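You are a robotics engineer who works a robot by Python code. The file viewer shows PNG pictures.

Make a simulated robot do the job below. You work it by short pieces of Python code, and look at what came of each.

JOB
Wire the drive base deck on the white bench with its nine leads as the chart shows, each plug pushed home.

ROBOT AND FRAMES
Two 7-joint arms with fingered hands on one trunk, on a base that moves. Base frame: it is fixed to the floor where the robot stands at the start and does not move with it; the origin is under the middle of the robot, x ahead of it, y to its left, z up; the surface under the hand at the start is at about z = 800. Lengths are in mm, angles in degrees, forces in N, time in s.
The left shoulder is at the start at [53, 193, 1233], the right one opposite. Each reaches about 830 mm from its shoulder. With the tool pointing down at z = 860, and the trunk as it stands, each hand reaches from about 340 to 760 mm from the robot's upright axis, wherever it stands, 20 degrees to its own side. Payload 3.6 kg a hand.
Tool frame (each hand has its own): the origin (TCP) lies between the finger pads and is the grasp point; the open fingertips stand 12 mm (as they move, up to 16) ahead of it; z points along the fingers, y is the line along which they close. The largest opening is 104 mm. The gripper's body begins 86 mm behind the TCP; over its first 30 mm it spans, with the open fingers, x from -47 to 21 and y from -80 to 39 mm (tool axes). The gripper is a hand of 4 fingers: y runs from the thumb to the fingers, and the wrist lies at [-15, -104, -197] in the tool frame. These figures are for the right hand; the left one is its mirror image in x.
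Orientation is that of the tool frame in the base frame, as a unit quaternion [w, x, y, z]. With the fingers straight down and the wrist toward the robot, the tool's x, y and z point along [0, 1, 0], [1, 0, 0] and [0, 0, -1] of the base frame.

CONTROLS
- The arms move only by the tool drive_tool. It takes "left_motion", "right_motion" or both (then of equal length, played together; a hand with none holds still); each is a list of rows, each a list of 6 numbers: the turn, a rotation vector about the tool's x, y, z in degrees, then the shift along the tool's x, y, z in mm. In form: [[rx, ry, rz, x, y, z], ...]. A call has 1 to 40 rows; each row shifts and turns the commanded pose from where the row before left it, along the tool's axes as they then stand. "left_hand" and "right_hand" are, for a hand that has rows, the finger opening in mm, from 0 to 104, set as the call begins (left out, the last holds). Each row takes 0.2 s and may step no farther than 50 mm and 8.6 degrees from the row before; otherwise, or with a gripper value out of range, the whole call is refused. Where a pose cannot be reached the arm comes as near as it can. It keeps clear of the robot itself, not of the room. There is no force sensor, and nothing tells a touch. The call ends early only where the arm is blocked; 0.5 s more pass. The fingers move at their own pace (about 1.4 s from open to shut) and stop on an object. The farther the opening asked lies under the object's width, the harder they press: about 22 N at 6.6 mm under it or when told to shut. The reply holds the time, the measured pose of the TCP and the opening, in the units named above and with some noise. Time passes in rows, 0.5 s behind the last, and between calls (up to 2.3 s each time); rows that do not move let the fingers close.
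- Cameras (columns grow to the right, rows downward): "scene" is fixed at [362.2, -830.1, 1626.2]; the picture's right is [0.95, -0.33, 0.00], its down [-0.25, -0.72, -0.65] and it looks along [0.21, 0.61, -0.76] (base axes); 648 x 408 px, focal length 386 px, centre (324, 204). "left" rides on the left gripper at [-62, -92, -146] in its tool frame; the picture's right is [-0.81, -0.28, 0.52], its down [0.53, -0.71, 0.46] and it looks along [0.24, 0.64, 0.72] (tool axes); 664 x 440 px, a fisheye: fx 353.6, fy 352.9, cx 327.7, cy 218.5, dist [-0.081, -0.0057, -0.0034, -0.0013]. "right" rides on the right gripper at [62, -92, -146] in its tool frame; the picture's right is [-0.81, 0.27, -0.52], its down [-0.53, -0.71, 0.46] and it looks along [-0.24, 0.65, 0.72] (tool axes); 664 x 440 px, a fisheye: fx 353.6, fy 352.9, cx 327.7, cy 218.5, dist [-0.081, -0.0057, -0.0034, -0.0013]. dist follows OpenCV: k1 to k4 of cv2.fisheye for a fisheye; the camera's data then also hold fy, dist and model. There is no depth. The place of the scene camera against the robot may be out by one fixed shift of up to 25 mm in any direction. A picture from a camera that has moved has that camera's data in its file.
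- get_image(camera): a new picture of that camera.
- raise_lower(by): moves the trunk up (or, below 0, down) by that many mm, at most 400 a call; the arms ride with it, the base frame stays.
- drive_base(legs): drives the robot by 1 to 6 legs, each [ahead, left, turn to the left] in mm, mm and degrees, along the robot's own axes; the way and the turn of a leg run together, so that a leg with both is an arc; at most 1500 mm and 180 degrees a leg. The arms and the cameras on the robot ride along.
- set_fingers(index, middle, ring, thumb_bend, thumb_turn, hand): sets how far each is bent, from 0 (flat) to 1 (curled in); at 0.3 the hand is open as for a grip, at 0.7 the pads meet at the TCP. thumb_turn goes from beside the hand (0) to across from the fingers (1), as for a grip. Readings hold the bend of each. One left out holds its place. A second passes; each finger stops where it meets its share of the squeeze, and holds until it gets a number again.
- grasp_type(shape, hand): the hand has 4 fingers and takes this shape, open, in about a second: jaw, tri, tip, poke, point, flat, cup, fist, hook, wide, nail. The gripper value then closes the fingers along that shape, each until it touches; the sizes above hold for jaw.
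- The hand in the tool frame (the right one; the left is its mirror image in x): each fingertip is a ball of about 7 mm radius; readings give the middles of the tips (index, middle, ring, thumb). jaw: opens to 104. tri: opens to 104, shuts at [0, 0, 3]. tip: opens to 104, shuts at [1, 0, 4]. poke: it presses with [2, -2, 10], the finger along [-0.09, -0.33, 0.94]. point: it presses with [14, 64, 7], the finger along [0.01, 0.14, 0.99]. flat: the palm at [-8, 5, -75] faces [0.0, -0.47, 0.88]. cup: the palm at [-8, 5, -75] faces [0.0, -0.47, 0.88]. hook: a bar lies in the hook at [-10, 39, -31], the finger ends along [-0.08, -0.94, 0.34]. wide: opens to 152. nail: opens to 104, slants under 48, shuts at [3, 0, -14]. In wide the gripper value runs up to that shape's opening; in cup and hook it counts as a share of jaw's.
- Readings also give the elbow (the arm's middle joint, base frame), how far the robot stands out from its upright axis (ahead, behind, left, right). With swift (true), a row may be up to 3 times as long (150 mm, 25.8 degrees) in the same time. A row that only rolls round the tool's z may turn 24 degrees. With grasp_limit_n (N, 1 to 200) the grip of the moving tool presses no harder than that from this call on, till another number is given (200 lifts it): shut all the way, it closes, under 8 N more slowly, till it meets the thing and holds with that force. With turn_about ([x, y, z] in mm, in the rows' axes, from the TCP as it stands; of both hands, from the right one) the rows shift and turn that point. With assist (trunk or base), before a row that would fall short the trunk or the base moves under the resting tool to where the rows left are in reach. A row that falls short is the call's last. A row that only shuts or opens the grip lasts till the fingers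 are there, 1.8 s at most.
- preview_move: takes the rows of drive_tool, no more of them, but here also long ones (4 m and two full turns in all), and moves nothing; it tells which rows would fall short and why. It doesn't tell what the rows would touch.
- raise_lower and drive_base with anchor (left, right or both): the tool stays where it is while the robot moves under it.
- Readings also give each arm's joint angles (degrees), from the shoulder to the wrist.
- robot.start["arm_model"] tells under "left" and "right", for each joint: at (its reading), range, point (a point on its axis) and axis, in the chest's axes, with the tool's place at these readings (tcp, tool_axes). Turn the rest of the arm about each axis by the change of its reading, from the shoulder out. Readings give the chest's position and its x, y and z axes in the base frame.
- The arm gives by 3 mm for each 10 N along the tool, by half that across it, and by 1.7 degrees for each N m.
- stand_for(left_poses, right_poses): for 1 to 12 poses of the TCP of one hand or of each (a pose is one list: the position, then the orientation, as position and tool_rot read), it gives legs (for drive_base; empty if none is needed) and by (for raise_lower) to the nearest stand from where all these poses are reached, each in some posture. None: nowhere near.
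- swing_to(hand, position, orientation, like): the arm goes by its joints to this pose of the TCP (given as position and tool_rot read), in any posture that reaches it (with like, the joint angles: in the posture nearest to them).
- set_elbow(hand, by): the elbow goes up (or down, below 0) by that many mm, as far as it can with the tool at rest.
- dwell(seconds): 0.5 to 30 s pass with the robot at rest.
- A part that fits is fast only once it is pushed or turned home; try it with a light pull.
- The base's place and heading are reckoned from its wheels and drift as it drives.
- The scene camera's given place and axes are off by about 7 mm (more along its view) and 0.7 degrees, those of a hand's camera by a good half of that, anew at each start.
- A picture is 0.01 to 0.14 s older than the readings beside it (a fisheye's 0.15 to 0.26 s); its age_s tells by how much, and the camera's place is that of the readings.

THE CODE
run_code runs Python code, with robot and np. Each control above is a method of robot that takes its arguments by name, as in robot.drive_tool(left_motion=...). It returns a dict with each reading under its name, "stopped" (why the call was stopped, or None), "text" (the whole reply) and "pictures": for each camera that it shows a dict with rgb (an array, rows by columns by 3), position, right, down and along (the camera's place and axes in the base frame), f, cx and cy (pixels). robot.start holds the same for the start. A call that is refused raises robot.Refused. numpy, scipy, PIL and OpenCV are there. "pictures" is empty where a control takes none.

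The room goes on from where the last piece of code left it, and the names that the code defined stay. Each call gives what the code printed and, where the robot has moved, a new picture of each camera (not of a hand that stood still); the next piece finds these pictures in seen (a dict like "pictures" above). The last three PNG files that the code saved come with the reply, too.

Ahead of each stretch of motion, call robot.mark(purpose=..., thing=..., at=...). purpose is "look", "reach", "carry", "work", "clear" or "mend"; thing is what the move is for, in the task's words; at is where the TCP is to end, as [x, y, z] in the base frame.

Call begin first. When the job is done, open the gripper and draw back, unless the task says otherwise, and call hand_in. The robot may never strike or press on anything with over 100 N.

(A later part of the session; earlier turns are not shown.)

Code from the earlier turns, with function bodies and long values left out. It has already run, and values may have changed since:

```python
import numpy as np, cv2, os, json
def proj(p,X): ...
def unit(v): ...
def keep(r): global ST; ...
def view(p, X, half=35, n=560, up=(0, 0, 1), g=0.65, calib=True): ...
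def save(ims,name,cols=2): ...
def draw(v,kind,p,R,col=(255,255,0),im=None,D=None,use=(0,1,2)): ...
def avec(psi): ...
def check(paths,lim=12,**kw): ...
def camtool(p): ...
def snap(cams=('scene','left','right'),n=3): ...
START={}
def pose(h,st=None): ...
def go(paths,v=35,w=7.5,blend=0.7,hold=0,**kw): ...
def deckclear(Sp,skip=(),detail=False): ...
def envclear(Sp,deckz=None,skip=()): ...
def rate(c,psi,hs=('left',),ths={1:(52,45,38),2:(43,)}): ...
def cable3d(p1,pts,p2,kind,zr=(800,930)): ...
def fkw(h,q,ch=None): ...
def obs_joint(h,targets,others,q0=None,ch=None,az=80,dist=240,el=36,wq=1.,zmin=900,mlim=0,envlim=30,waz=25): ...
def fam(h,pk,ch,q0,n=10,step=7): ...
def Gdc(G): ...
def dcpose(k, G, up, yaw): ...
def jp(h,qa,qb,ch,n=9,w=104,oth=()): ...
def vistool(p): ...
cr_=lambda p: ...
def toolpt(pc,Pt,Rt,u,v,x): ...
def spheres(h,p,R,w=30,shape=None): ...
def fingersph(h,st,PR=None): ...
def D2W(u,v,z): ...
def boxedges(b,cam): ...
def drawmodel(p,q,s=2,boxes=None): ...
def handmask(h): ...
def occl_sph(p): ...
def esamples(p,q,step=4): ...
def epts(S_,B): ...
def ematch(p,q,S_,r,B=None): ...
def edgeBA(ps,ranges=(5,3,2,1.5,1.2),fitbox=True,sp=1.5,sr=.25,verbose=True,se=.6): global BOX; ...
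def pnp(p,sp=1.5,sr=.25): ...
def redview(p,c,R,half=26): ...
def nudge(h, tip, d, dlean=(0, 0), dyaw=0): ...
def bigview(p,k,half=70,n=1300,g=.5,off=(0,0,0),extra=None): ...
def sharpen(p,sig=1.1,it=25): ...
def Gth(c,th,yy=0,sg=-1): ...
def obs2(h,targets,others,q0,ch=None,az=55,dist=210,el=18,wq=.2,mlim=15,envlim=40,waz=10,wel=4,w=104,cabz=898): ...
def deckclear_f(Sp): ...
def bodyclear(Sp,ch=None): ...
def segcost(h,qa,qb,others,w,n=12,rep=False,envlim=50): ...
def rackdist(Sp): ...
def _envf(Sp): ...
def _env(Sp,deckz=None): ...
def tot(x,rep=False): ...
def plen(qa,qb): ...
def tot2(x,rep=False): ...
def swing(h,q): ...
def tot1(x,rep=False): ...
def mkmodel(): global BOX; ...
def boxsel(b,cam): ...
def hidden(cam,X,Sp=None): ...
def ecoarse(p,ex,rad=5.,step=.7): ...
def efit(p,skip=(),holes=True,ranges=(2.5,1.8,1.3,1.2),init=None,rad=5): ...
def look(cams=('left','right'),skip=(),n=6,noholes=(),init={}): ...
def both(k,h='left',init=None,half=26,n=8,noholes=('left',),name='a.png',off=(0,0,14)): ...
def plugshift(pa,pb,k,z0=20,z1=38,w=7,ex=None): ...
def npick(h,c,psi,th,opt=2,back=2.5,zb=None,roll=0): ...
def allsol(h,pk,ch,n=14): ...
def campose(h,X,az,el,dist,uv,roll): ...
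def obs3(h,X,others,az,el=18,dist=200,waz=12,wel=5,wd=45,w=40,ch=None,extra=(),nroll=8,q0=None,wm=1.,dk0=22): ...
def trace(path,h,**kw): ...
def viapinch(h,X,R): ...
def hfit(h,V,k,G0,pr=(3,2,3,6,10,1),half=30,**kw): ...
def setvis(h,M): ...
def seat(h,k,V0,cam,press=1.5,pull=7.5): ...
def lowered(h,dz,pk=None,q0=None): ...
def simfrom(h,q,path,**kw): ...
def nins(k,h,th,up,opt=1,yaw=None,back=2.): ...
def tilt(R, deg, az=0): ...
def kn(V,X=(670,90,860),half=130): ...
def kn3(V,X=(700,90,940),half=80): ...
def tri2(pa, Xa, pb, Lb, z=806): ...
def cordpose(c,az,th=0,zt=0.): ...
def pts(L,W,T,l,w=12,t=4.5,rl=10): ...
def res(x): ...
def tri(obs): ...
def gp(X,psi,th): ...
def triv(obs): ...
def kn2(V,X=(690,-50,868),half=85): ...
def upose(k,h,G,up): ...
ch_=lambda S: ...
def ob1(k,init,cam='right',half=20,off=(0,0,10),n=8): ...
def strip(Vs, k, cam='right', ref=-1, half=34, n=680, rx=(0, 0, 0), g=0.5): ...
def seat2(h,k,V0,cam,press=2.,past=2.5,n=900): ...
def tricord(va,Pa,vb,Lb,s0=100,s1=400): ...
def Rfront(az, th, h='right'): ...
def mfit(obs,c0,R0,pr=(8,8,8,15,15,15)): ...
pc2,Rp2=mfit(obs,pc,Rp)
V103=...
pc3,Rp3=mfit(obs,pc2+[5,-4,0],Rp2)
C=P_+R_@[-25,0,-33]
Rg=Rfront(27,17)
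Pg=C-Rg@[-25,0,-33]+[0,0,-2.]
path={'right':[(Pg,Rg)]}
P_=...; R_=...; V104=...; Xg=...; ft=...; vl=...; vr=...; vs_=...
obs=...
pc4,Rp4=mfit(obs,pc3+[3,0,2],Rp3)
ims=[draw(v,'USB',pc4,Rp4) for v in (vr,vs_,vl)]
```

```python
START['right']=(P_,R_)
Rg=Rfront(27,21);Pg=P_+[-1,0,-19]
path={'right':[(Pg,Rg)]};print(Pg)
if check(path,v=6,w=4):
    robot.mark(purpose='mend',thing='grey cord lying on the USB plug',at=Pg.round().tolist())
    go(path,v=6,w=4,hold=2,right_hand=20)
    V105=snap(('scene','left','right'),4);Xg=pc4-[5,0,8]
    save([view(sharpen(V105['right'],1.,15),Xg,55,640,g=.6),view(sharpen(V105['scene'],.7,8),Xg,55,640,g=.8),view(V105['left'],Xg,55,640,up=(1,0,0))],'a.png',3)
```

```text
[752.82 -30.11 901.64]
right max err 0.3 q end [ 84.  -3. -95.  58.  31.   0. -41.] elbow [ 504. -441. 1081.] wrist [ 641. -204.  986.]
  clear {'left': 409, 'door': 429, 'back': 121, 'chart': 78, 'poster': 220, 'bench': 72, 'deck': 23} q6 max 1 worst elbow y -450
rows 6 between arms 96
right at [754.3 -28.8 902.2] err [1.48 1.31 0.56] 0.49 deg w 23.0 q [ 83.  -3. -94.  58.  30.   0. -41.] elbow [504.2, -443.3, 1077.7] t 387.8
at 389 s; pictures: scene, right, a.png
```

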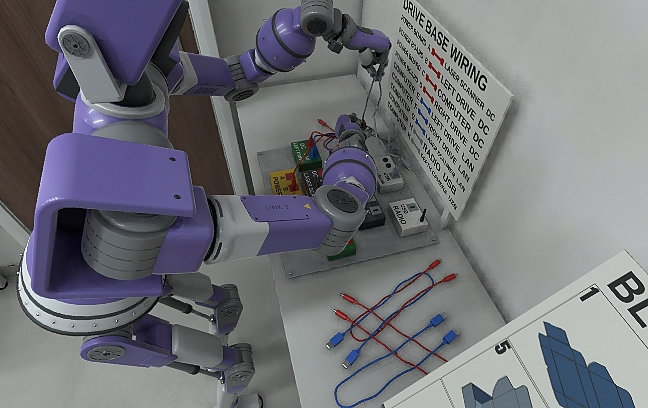

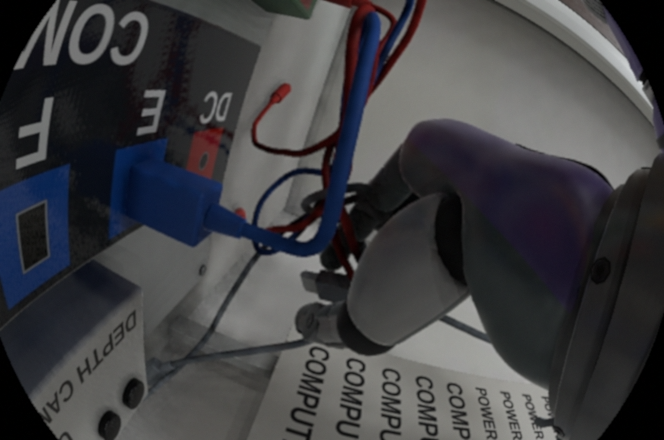

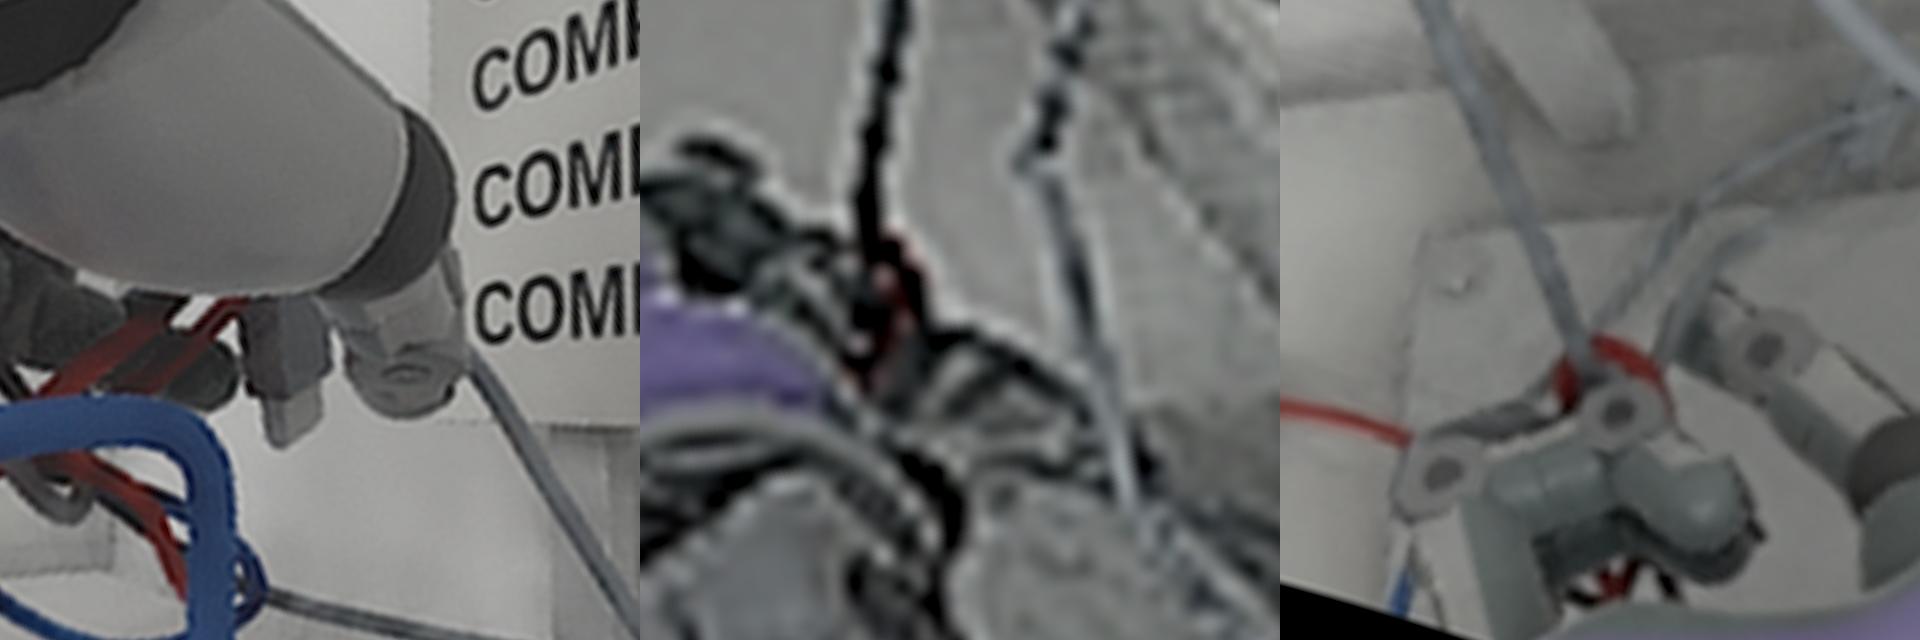

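```python
V105=snap(('scene','left','right'),10);P_,R_=camtool(V105['right']);ft=P_+np.array(ST['right_fingertips'])@R_.T;Xg=np.array([757,-28,910.])
vr=view(sharpen(V105['right'],1.,15),Xg,32,900,g=.5);vs_=view(sharpen(V105['scene'],.7,8),Xg,32,900,g=.8);vl=view(sharpen(V105['left'],.7,8),Xg,32,900,up=(1,0,0));g=vl['rgb'].astype(float);vl['rgb']=np.clip((g-np.median(g))*2.+128,0,255).astype(np.uint8)
save([vr,vl],'a.png',2);save([vs_],'b.png',1);print(ft.round(1))
```

```text
[[748.6  -9.8 900. ]
 [721.9 -50.5 925. ]
 [719.  -56.1 943.5]
 [764.6 -44.8 900.9]]
at 389 s; pictures: a.png, b.png
```

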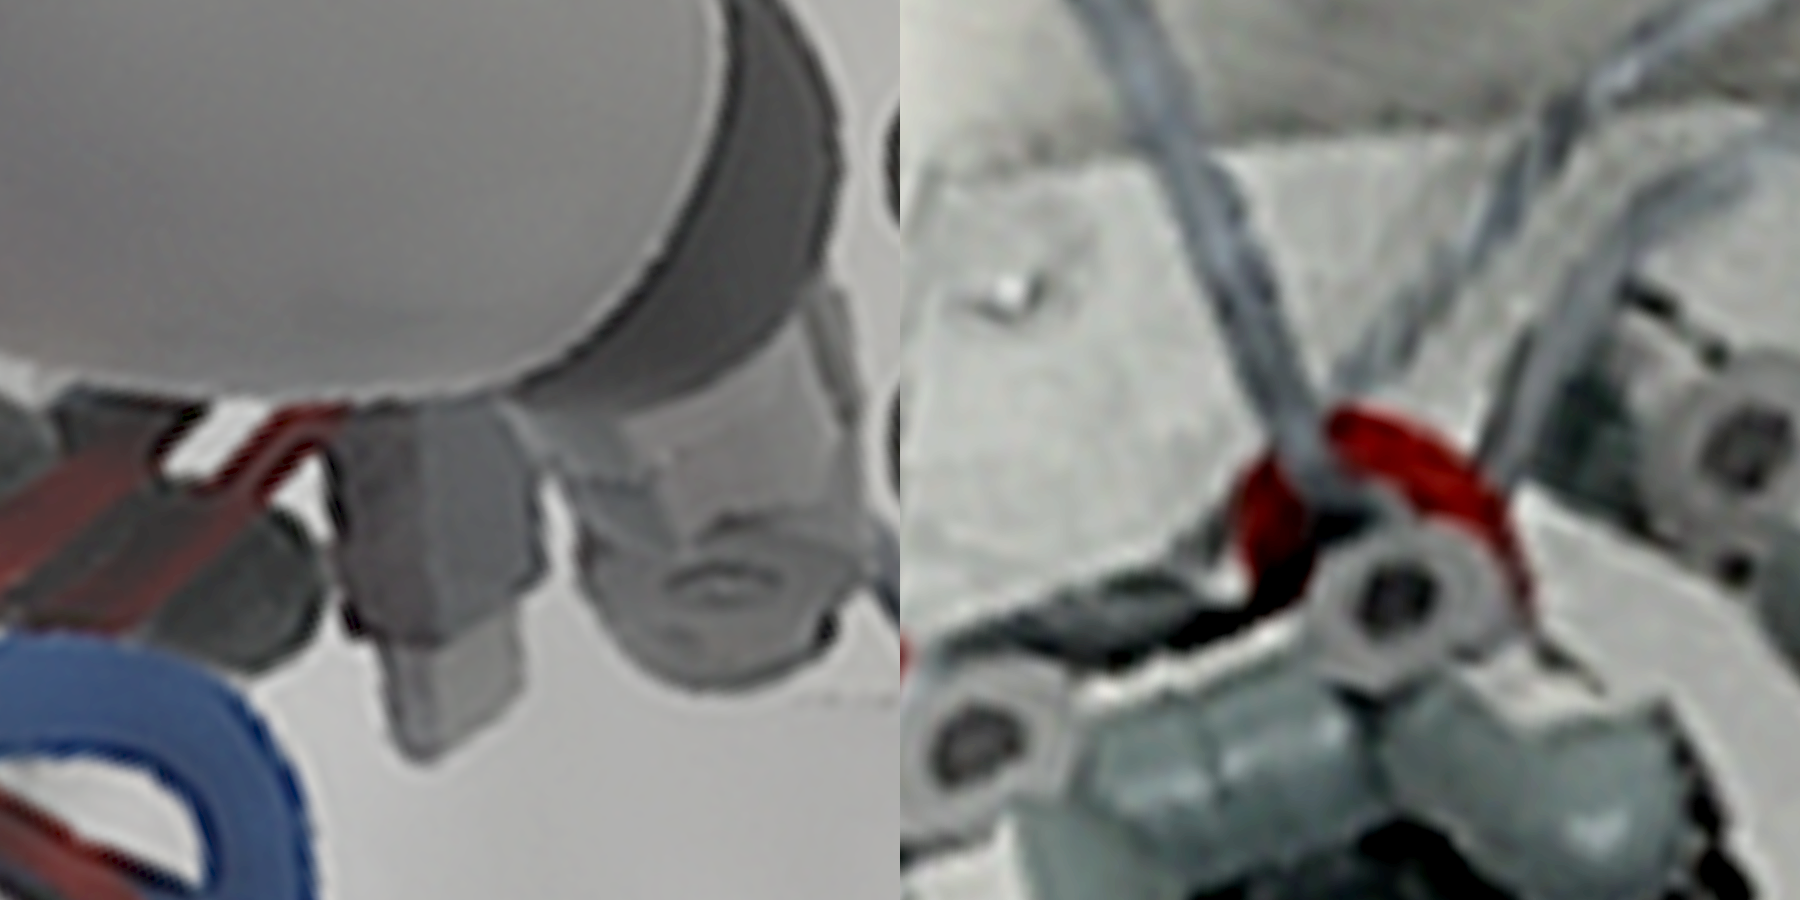

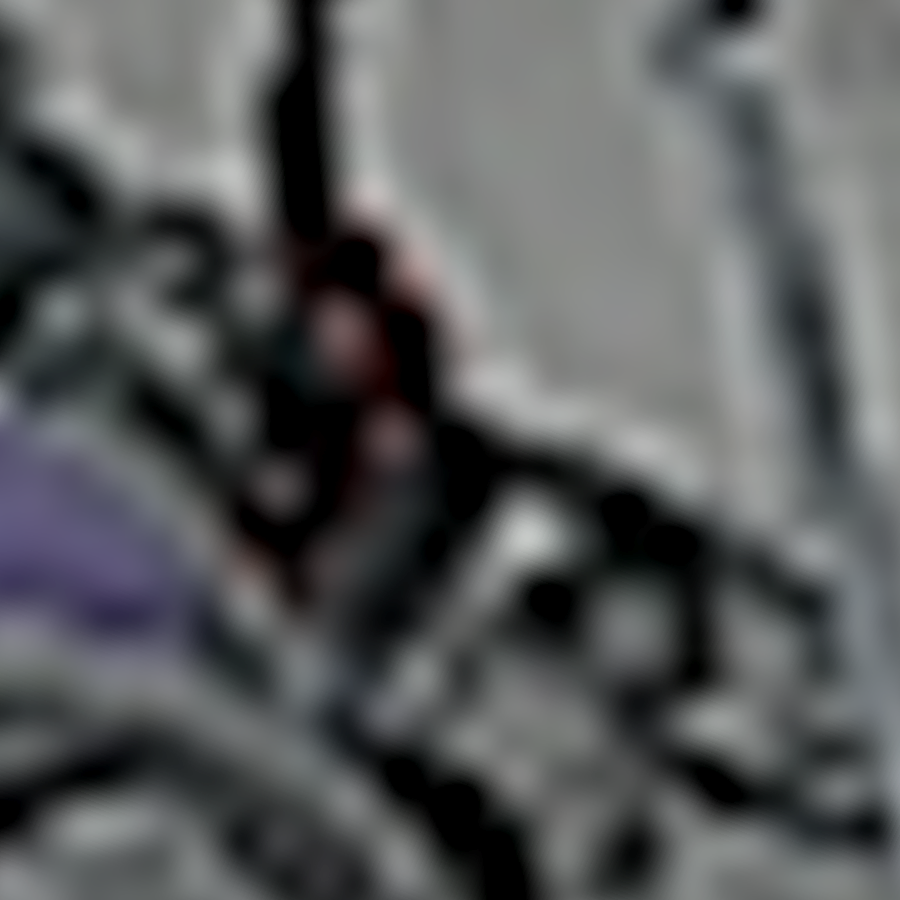

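```python
print(triv([(vs_,330,250),(vl,400,460)]))
obs=[(vr,(12.5,-7.75,-4),(358,638),4),(vr,(12.5,-7.75,4),(441,645),4),(vr,(12.5,7.75,4),(547,572),5),(vr,(21,-6,0),(422,764),5),(vr,(21,6,2),(526,686),6),(vr,(0,-7.75,-4),(325,465),10),(vl,(-22,0,0),(450,520),60)]
a=unit(np.array([.4,0.1,-.92]));y=avec(10);y=unit(y-a*(a@y));R0_=np.c_[a,y,np.cross(a,y)]
pc5,Rp5=mfit(obs,np.array([757,-28,916.]),R0_);print(pc5,Rp5.round(2),'in tool',R_.T@(pc5-P_),(R_.T@Rp5).round(2))
ims=[draw(v,'USB',pc5,Rp5) for v in (vr,vs_,vl)]
for i_,v in zip(ims,[vr,vs_,vl]):
    for f in ft:
        u=proj(v,f);cv2.circle(i_,(int(u[0]),int(u[1])),int(7*v['f']/np.linalg.norm(f-v['position'])),(0,255,255),1)
save([cv2.resize(i,(640,640),interpolation=cv2.INTER_AREA) for i in ims],'a.png',3)
```

```text
(array([745.2, -33.3, 935.5]), [[3.0, -1.0], [-0.0, 3.0]])
res [-2.7  0.8  1.5  0.6  0.6  0.4  0.6 -2.8  0.4  0.7 -0.3  0.3 -0.2 -1.2]
[753.96 -29.96 910.58] [[ 0.28  0.85  0.45]
 [ 0.2   0.41 -0.89]
 [-0.94  0.34 -0.05]] in tool [-8.55  0.39 -3.1 ] [[ 0.76 -0.65  0.05]
 [ 0.05 -0.02 -1.  ]
 [ 0.65  0.76  0.02]]
at 389 s; pictures: a.png
```

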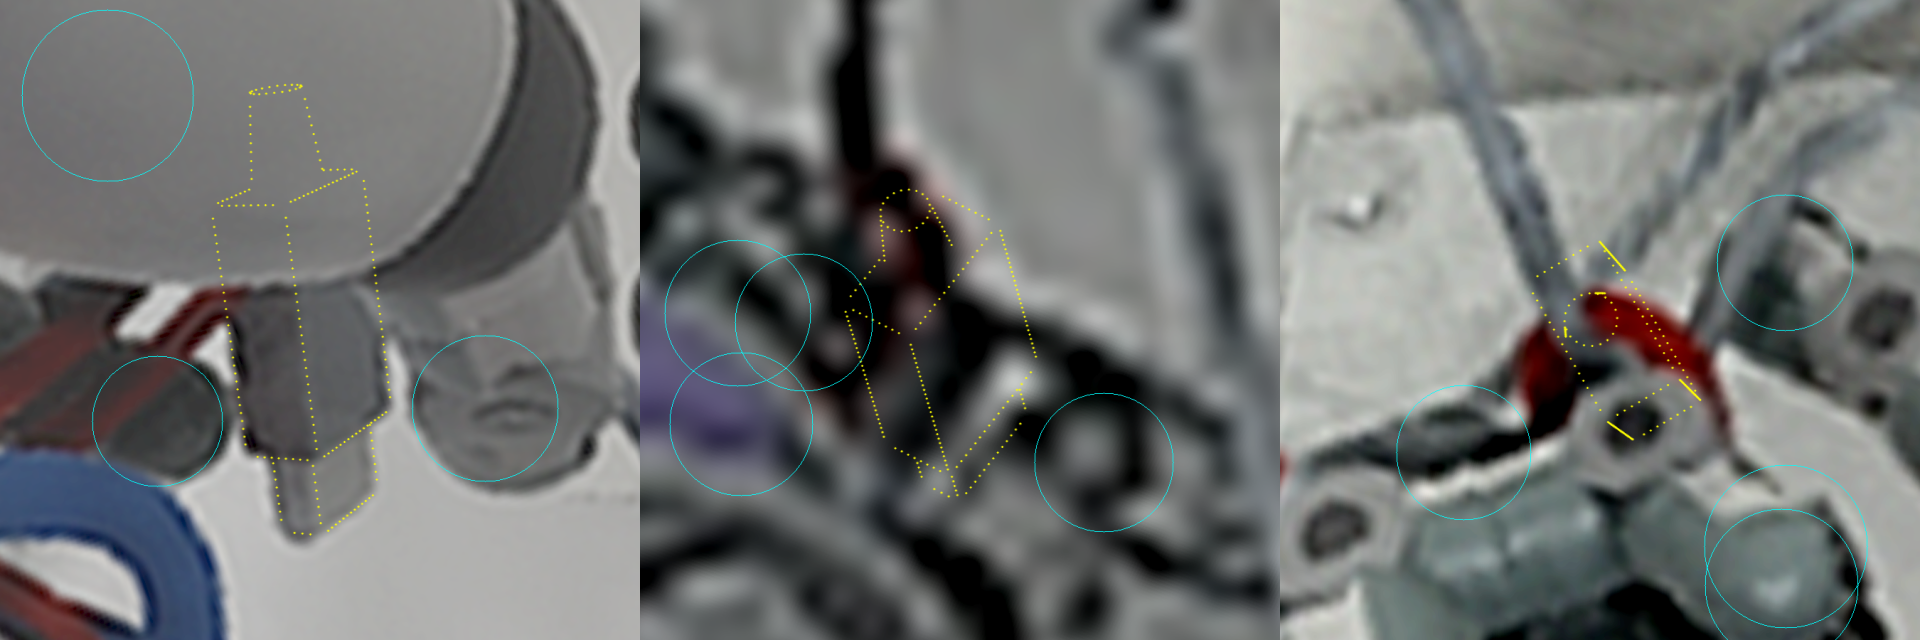

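```python
START['right']=(P_,R_)
Pg=P_-12.5*Rp5[:,0]
path={'right':[(Pg,R_)]}
robot.mark(purpose='reach',thing='grey USB plug of the depth camera lead',at=Pg.round().tolist())
go(path,v=5,w=4,hold=1)
V106=snap(('scene','left','right'),6);P_,R_=camtool(V106['right']);ft=P_+np.array(ST['right_fingertips'])@R_.T;Xg=pc5
vr=view(sharpen(V106['right'],1.,15),Xg,30,640,g=.5);vs_=view(sharpen(V106['scene'],.7,8),Xg,30,640,g=.8);vl=view(V106['left'],Xg,30,640,up=(1,0,0));g=vl['rgb'].astype(float);vl['rgb']=np.clip((g-np.median(g))*2.+128,0,255).astype(np.uint8)
save([draw(v,'USB',pc5,Rp5,use=(0,2)) for v in (vr,vs_,vl)],'a.png',3)
```

```text
right at [750.7 -32.4 912. ] err [ 0.19  0.44 -1.21] 0.16 deg w 16.8 q [ 84.  -2. -93.  61.  30.  -2. -42.] elbow [504.7, -449.8, 1079.6] t 390.6
at 391 s; pictures: scene, right, a.png
```

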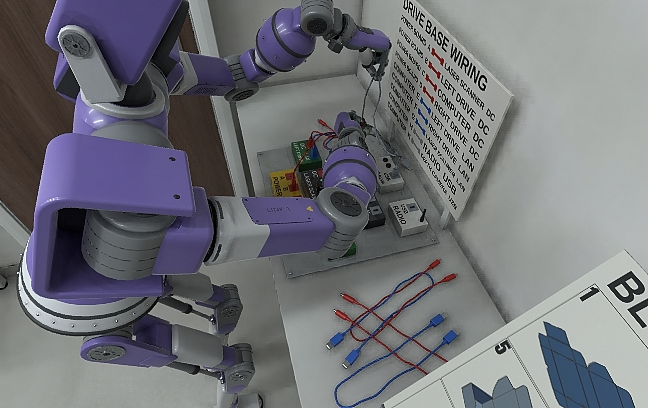

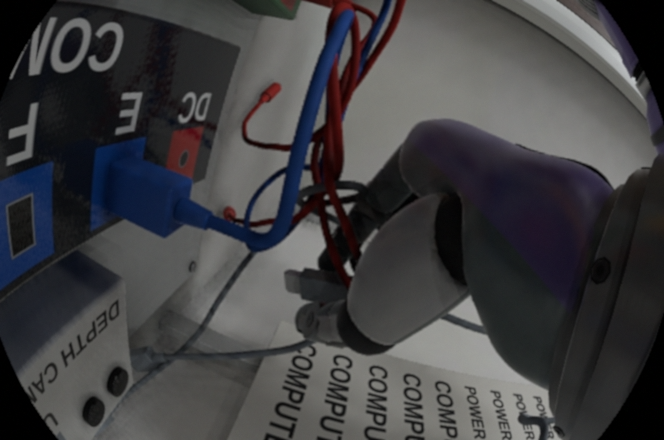

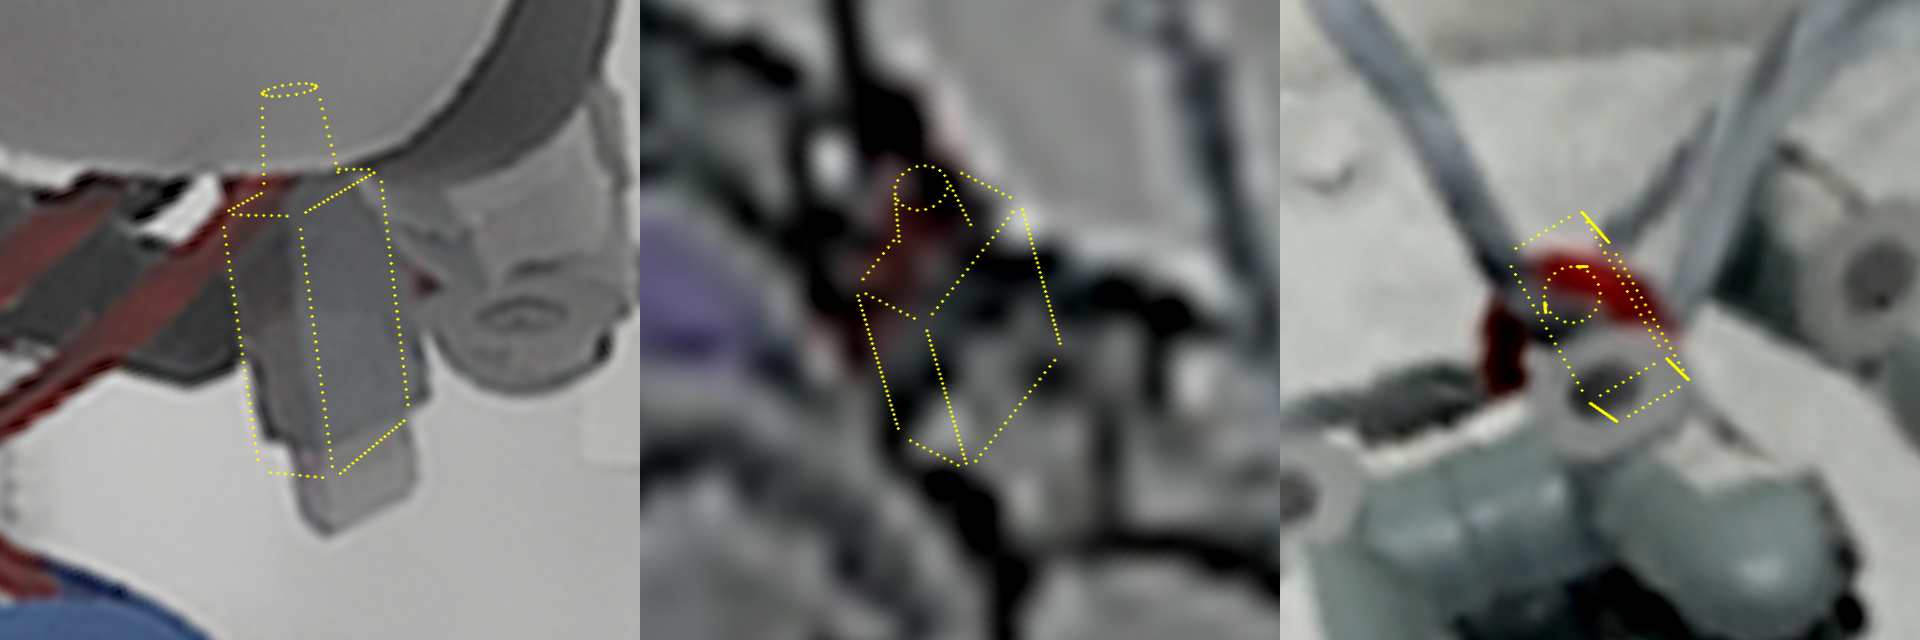

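```python
START['right']=(P_,R_)
Pg=P_-3.5*Rp5[:,0]+1.0*avec(27)
go({'right':[(Pg,R_)]},v=4)
r=keep(robot.drive_tool(right_motion=[[0]*6]*3,right_hand=0));print(ST['right_gripper_width'],ST['right_fingertips'])
V107=snap(('scene','left','right'),6);P_,R_=camtool(V107['right'])
vr=view(sharpen(V107['right'],1.,15),P_,30,640,g=.5);vs_=view(sharpen(V107['scene'],.7,8),P_,30,640,g=.8);vl=view(V107['left'],P_,30,640,up=(1,0,0));g=vl['rgb'].astype(float);vl['rgb']=np.clip((g-np.median(g))*2.+128,0,255).astype(np.uint8)
save([vr,vs_,vl],'a.png',3)
```

```text
right at [750.4 -31.7 916.3] err [-0.35  1.41  0.81] 0.44 deg w 20.5 q [ 84.  -2. -93.  62.  30.  -3. -41.] elbow [507.5, -451.3, 1085.3] t 391.7
0.0 [[2.3, 8.0, 5.3], [-9.3, -3.2, -55.6], [-25.2, -6.6, -63.3], [-3.2, -9.3, 3.1]]
at 400 s; pictures: scene, right, a.png
```

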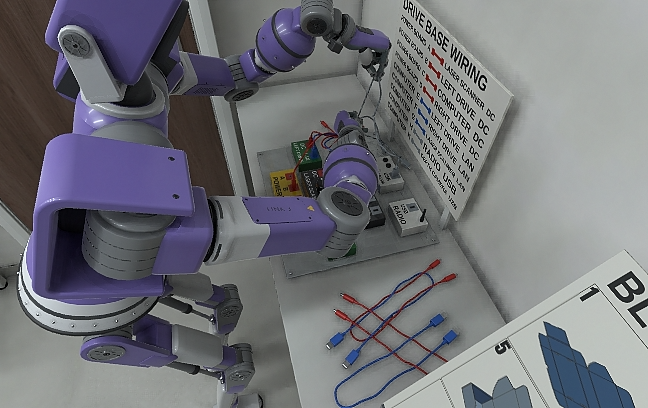

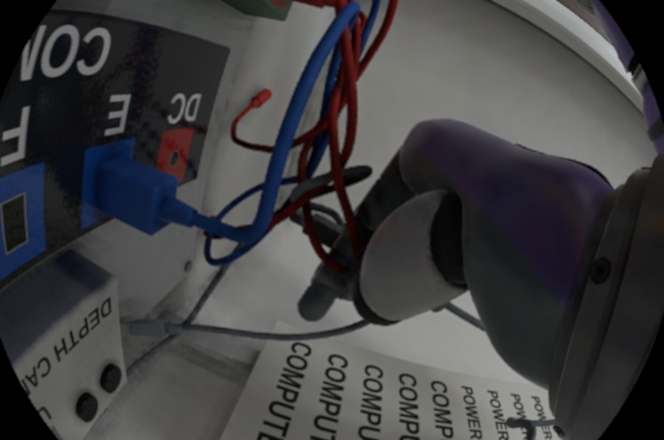

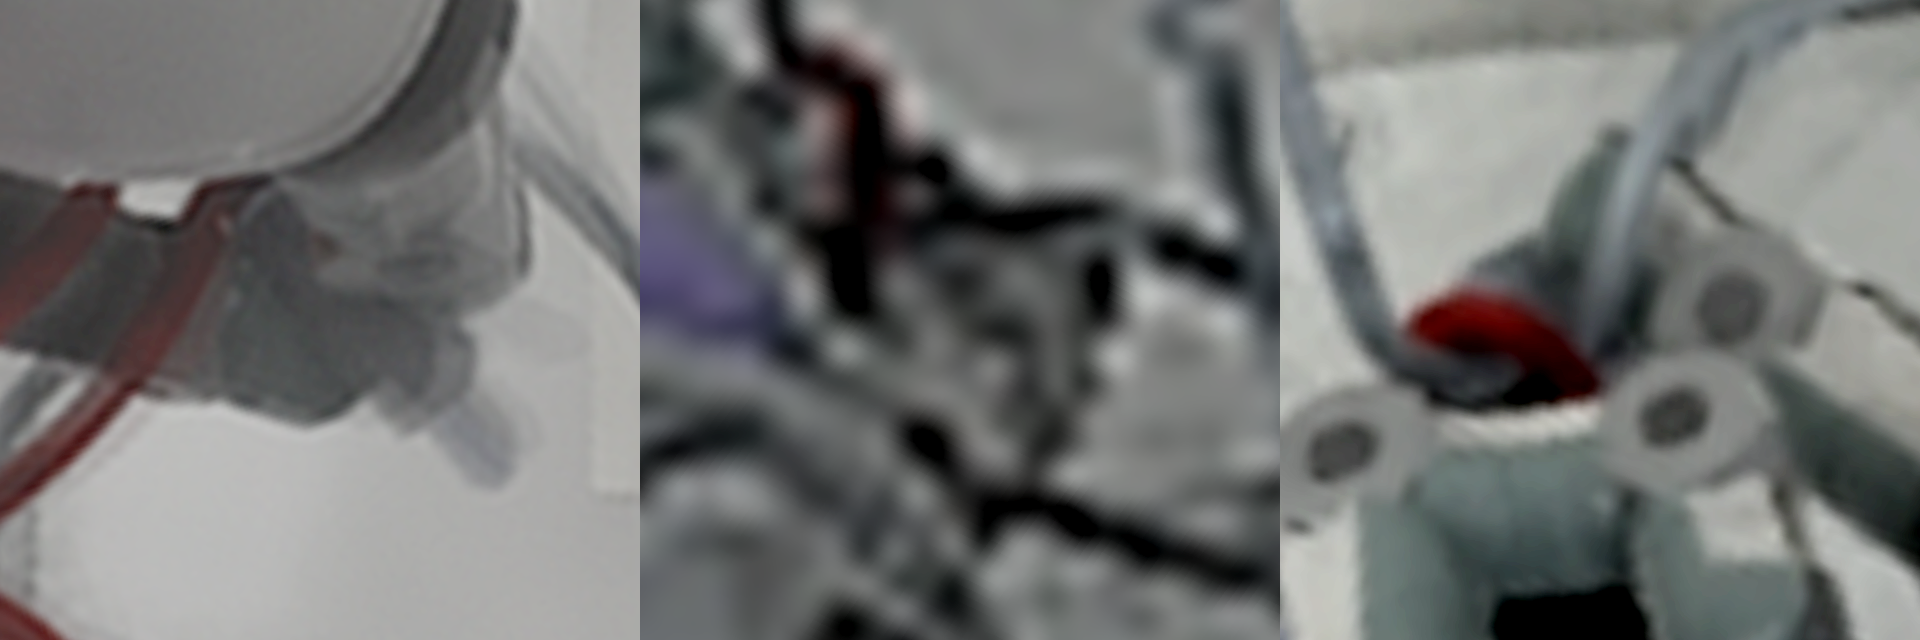

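```python
V107=snap(('scene','left','right'),2);P_,R_=camtool(V107['right']);print(V107['right'].keys())
r=keep(robot.get_image(camera='right'));print(r['text'][:1500])
vr=view(sharpen(V107['right'],1.,15),P_,45,900,g=.5);vs_=view(sharpen(V107['scene'],.7,8),P_,45,900,g=.8);vl=view(V107['left'],P_,45,900,up=(1,0,0));g=vl['rgb'].astype(float);vl['rgb']=np.clip((g-np.median(g))*2.+128,0,255).astype(np.uint8)
save([vr,vl],'a.png',2);save([vs_],'b.png',1)
```

```text
dict_keys(['position', 'right', 'down', 'along', 'f', 'cx', 'cy', 'fy', 'dist', 'model', 'age_s', 'rgb', 'sd', 'cam', 'rs', 'st', 'stand', 'raw'])
taken
at 402 s; pictures: a.png, b.png
```

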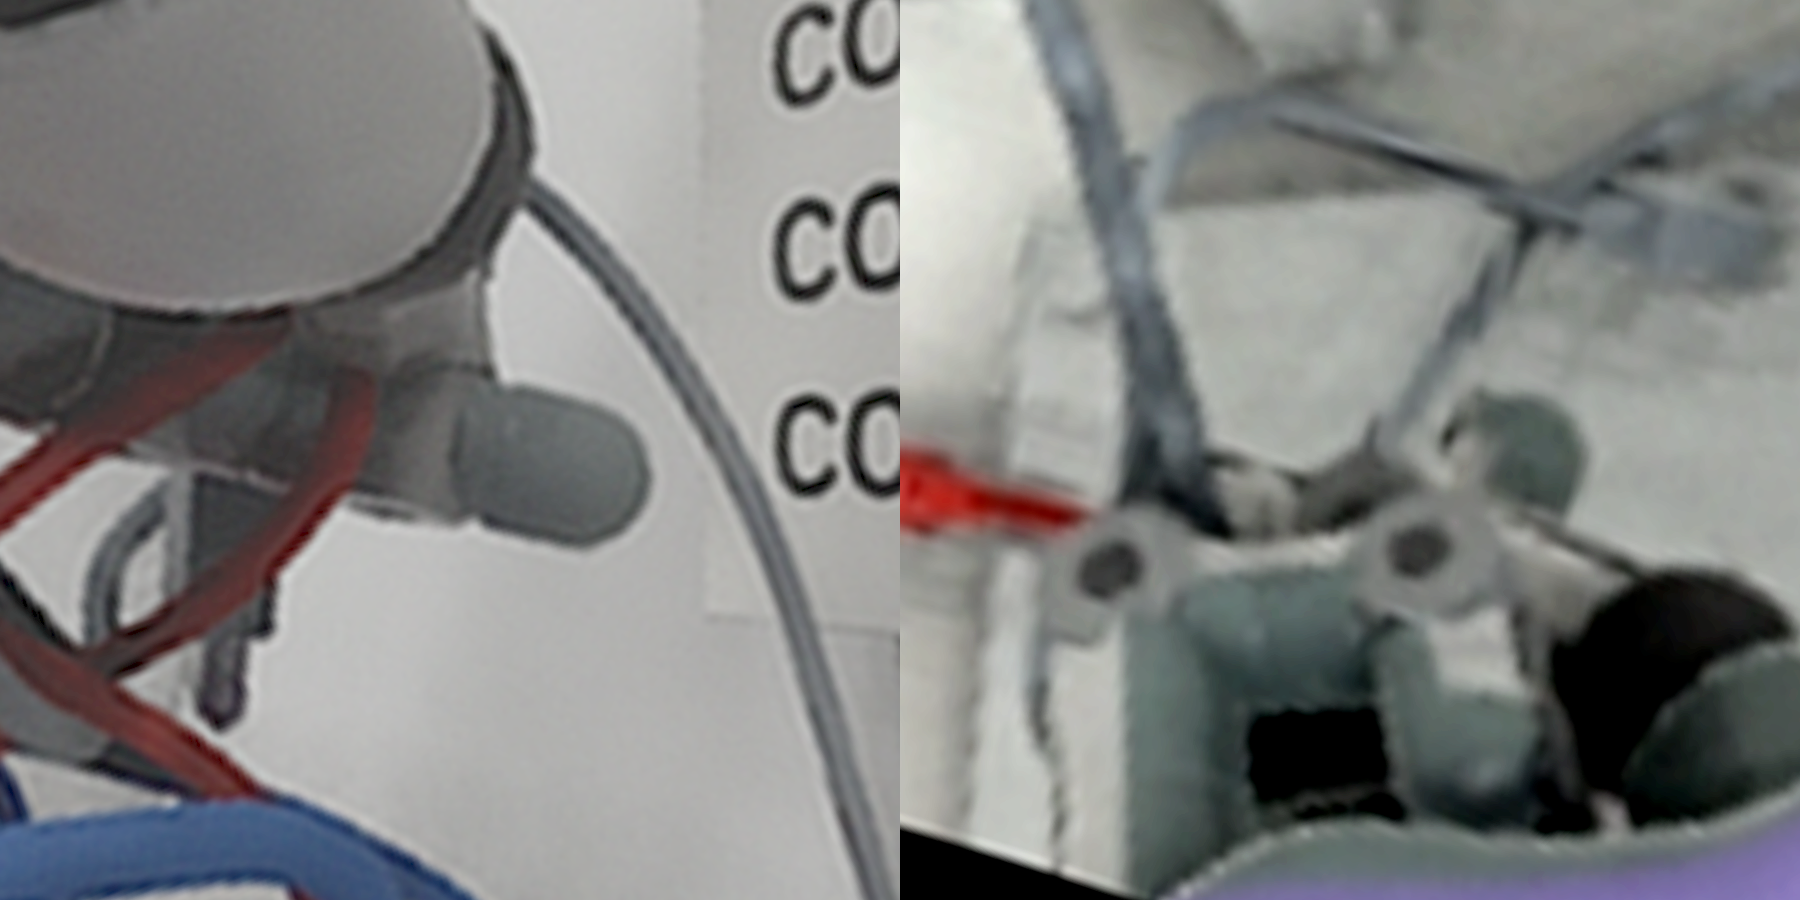

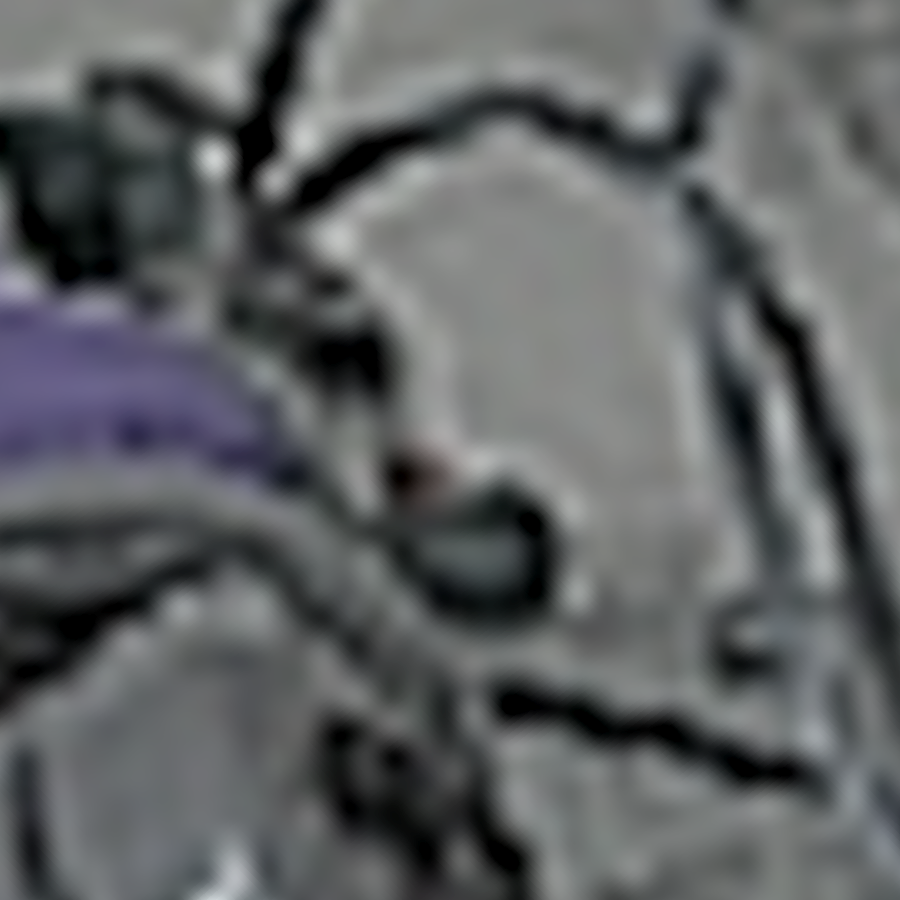

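```python
V108=snap(('scene','left','right'),2)
save([view(sharpen(V108['right'],1.,15),P_-[15,-5,5],85,900,g=.5),view(V108['left'],P_,90,900,up=(1,0,0),g=.8)],'a.png',2);save([view(sharpen(V108['scene'],.7,8),P_,110,900,g=.8)],'b.png',1)
```

```text
at 402 s; pictures: a.png, b.png
```

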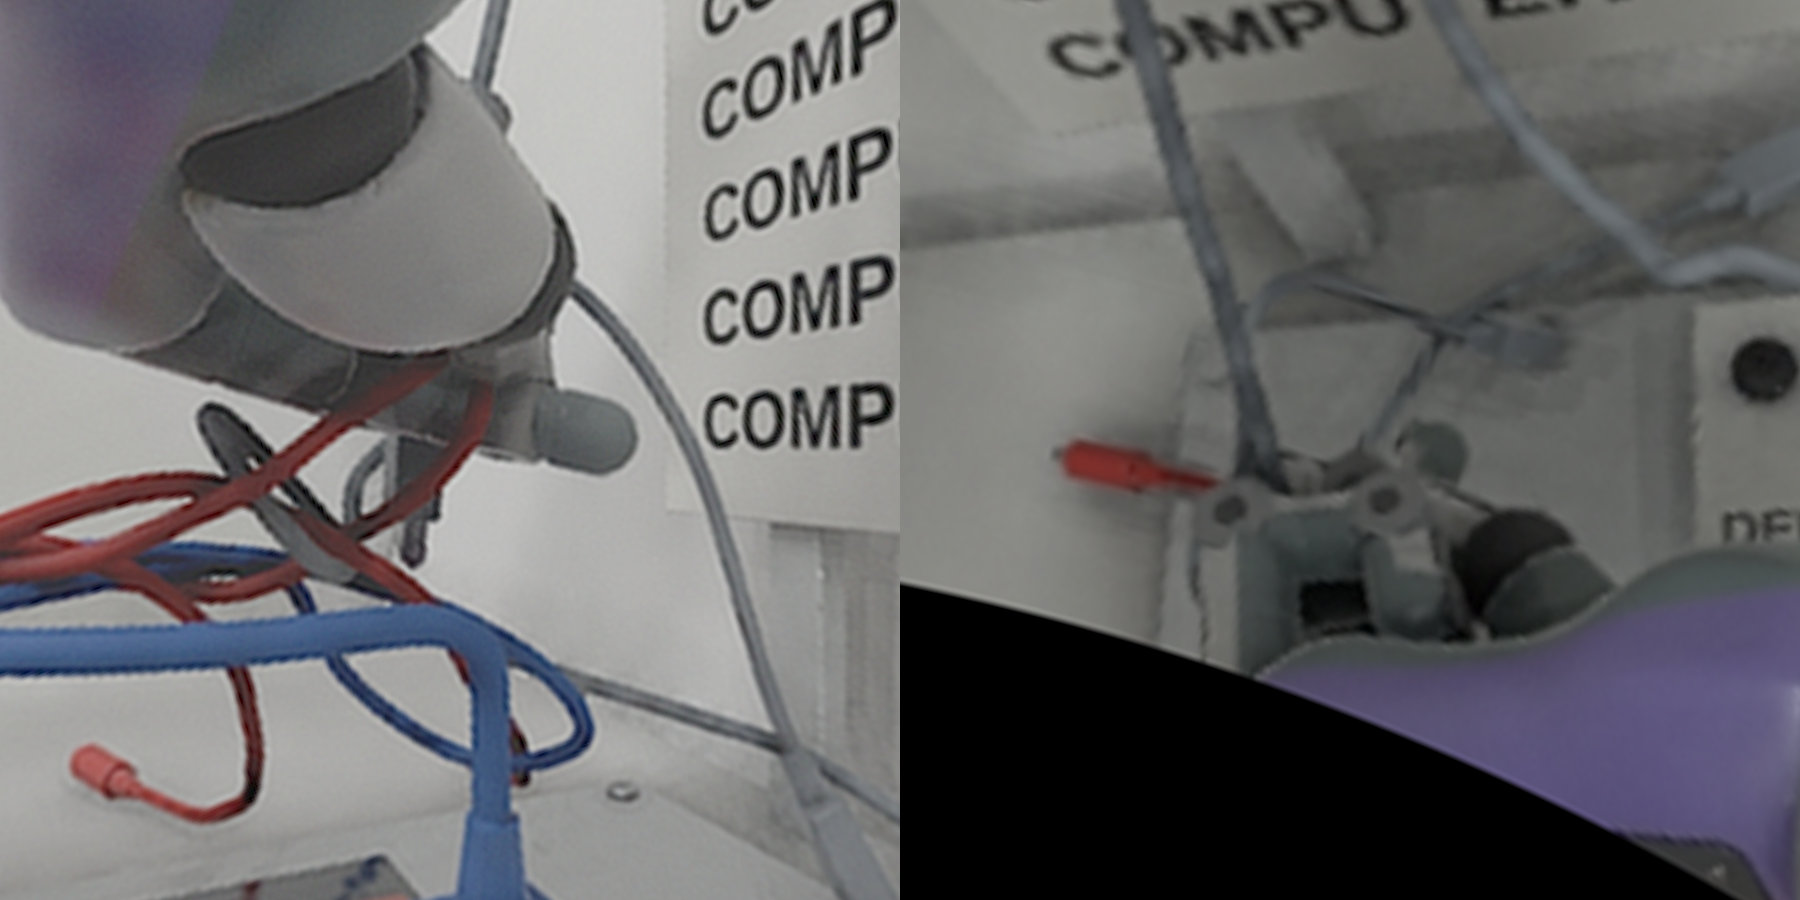

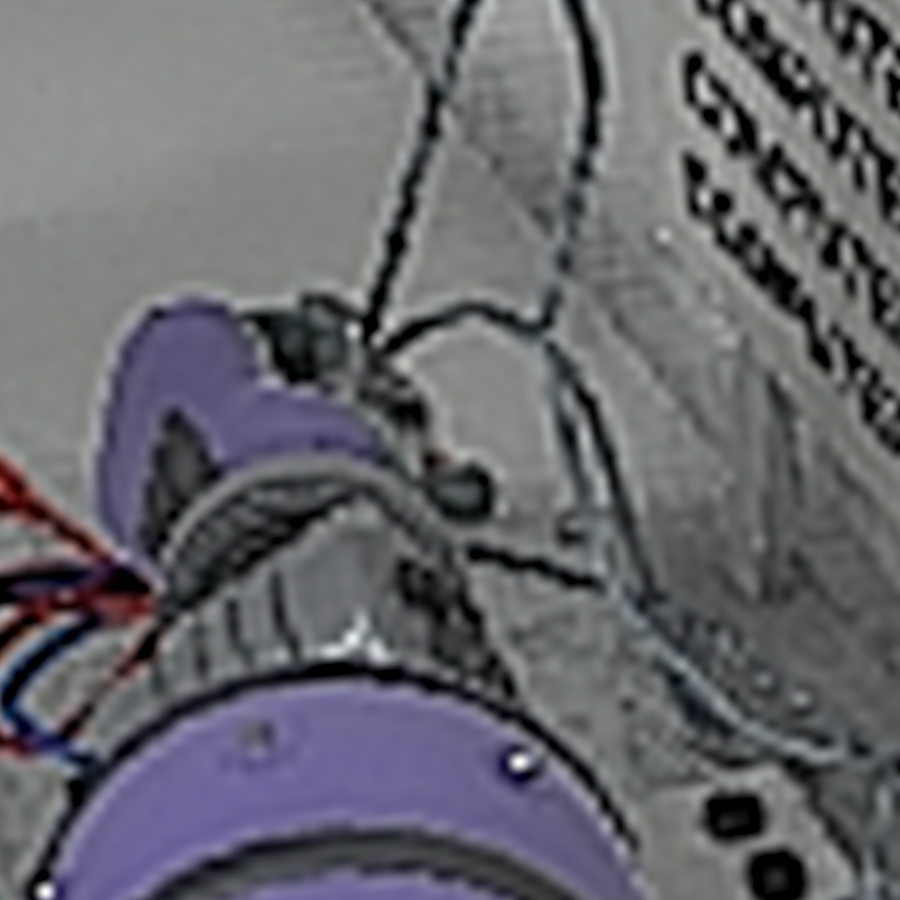

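```python
START.pop('left',None);PL,RL=pose('left');print(PL)
path={'left':[(PL+[6,14,38],RL)]}
if check(path,v=8):
    robot.mark(purpose='mend',thing='grey lead, out of the red loop',at=(PL+[6,14,38]).round().tolist())
    go(path,v=8,hold=1)
    V109=snap(('scene','left','right'),2)
    save([view(sharpen(V109['right'],1.,15),P_-[15,-5,5],85,900,g=.5),view(V109['left'],P_,70,900,up=(1,0,0),g=.8)],'a.png',2);save([view(sharpen(V109['scene'],.7,8),P_,110,900,g=.8)],'b.png',1);print(ST['right_fingertips'])
```

```text
[ 756.2  -73.6 1088.9]
left max err 0.1 q end [ 72.  36. -19. 111.  34. -95.  27.] elbow [ 450.   74. 1085.] wrist [ 613.  -44. 1293.]
  clear {'left': 248, 'door': 158, 'back': 101, 'chart': 58, 'poster': 576, 'bench': 167, 'deck': 150} q6 max 95 worst elbow y 158
rows 8 between arms 97
left at [ 760.8  -59.3 1118.4] err [-1.4  0.3 -8.5] 0.57 deg w 0.3 q [ 71.  36. -18. 111.  34. -95.  27.] elbow [444.9, 74.0, 1081.3] t 403.6
[[5.7, -15.4, -5.6], [-9.2, -2.3, -58.7], [-25.2, -3.8, -65.8], [-7.2, 11.3, -4.7]]
at 404 s; pictures: scene, right, left, a.png, b.png
```

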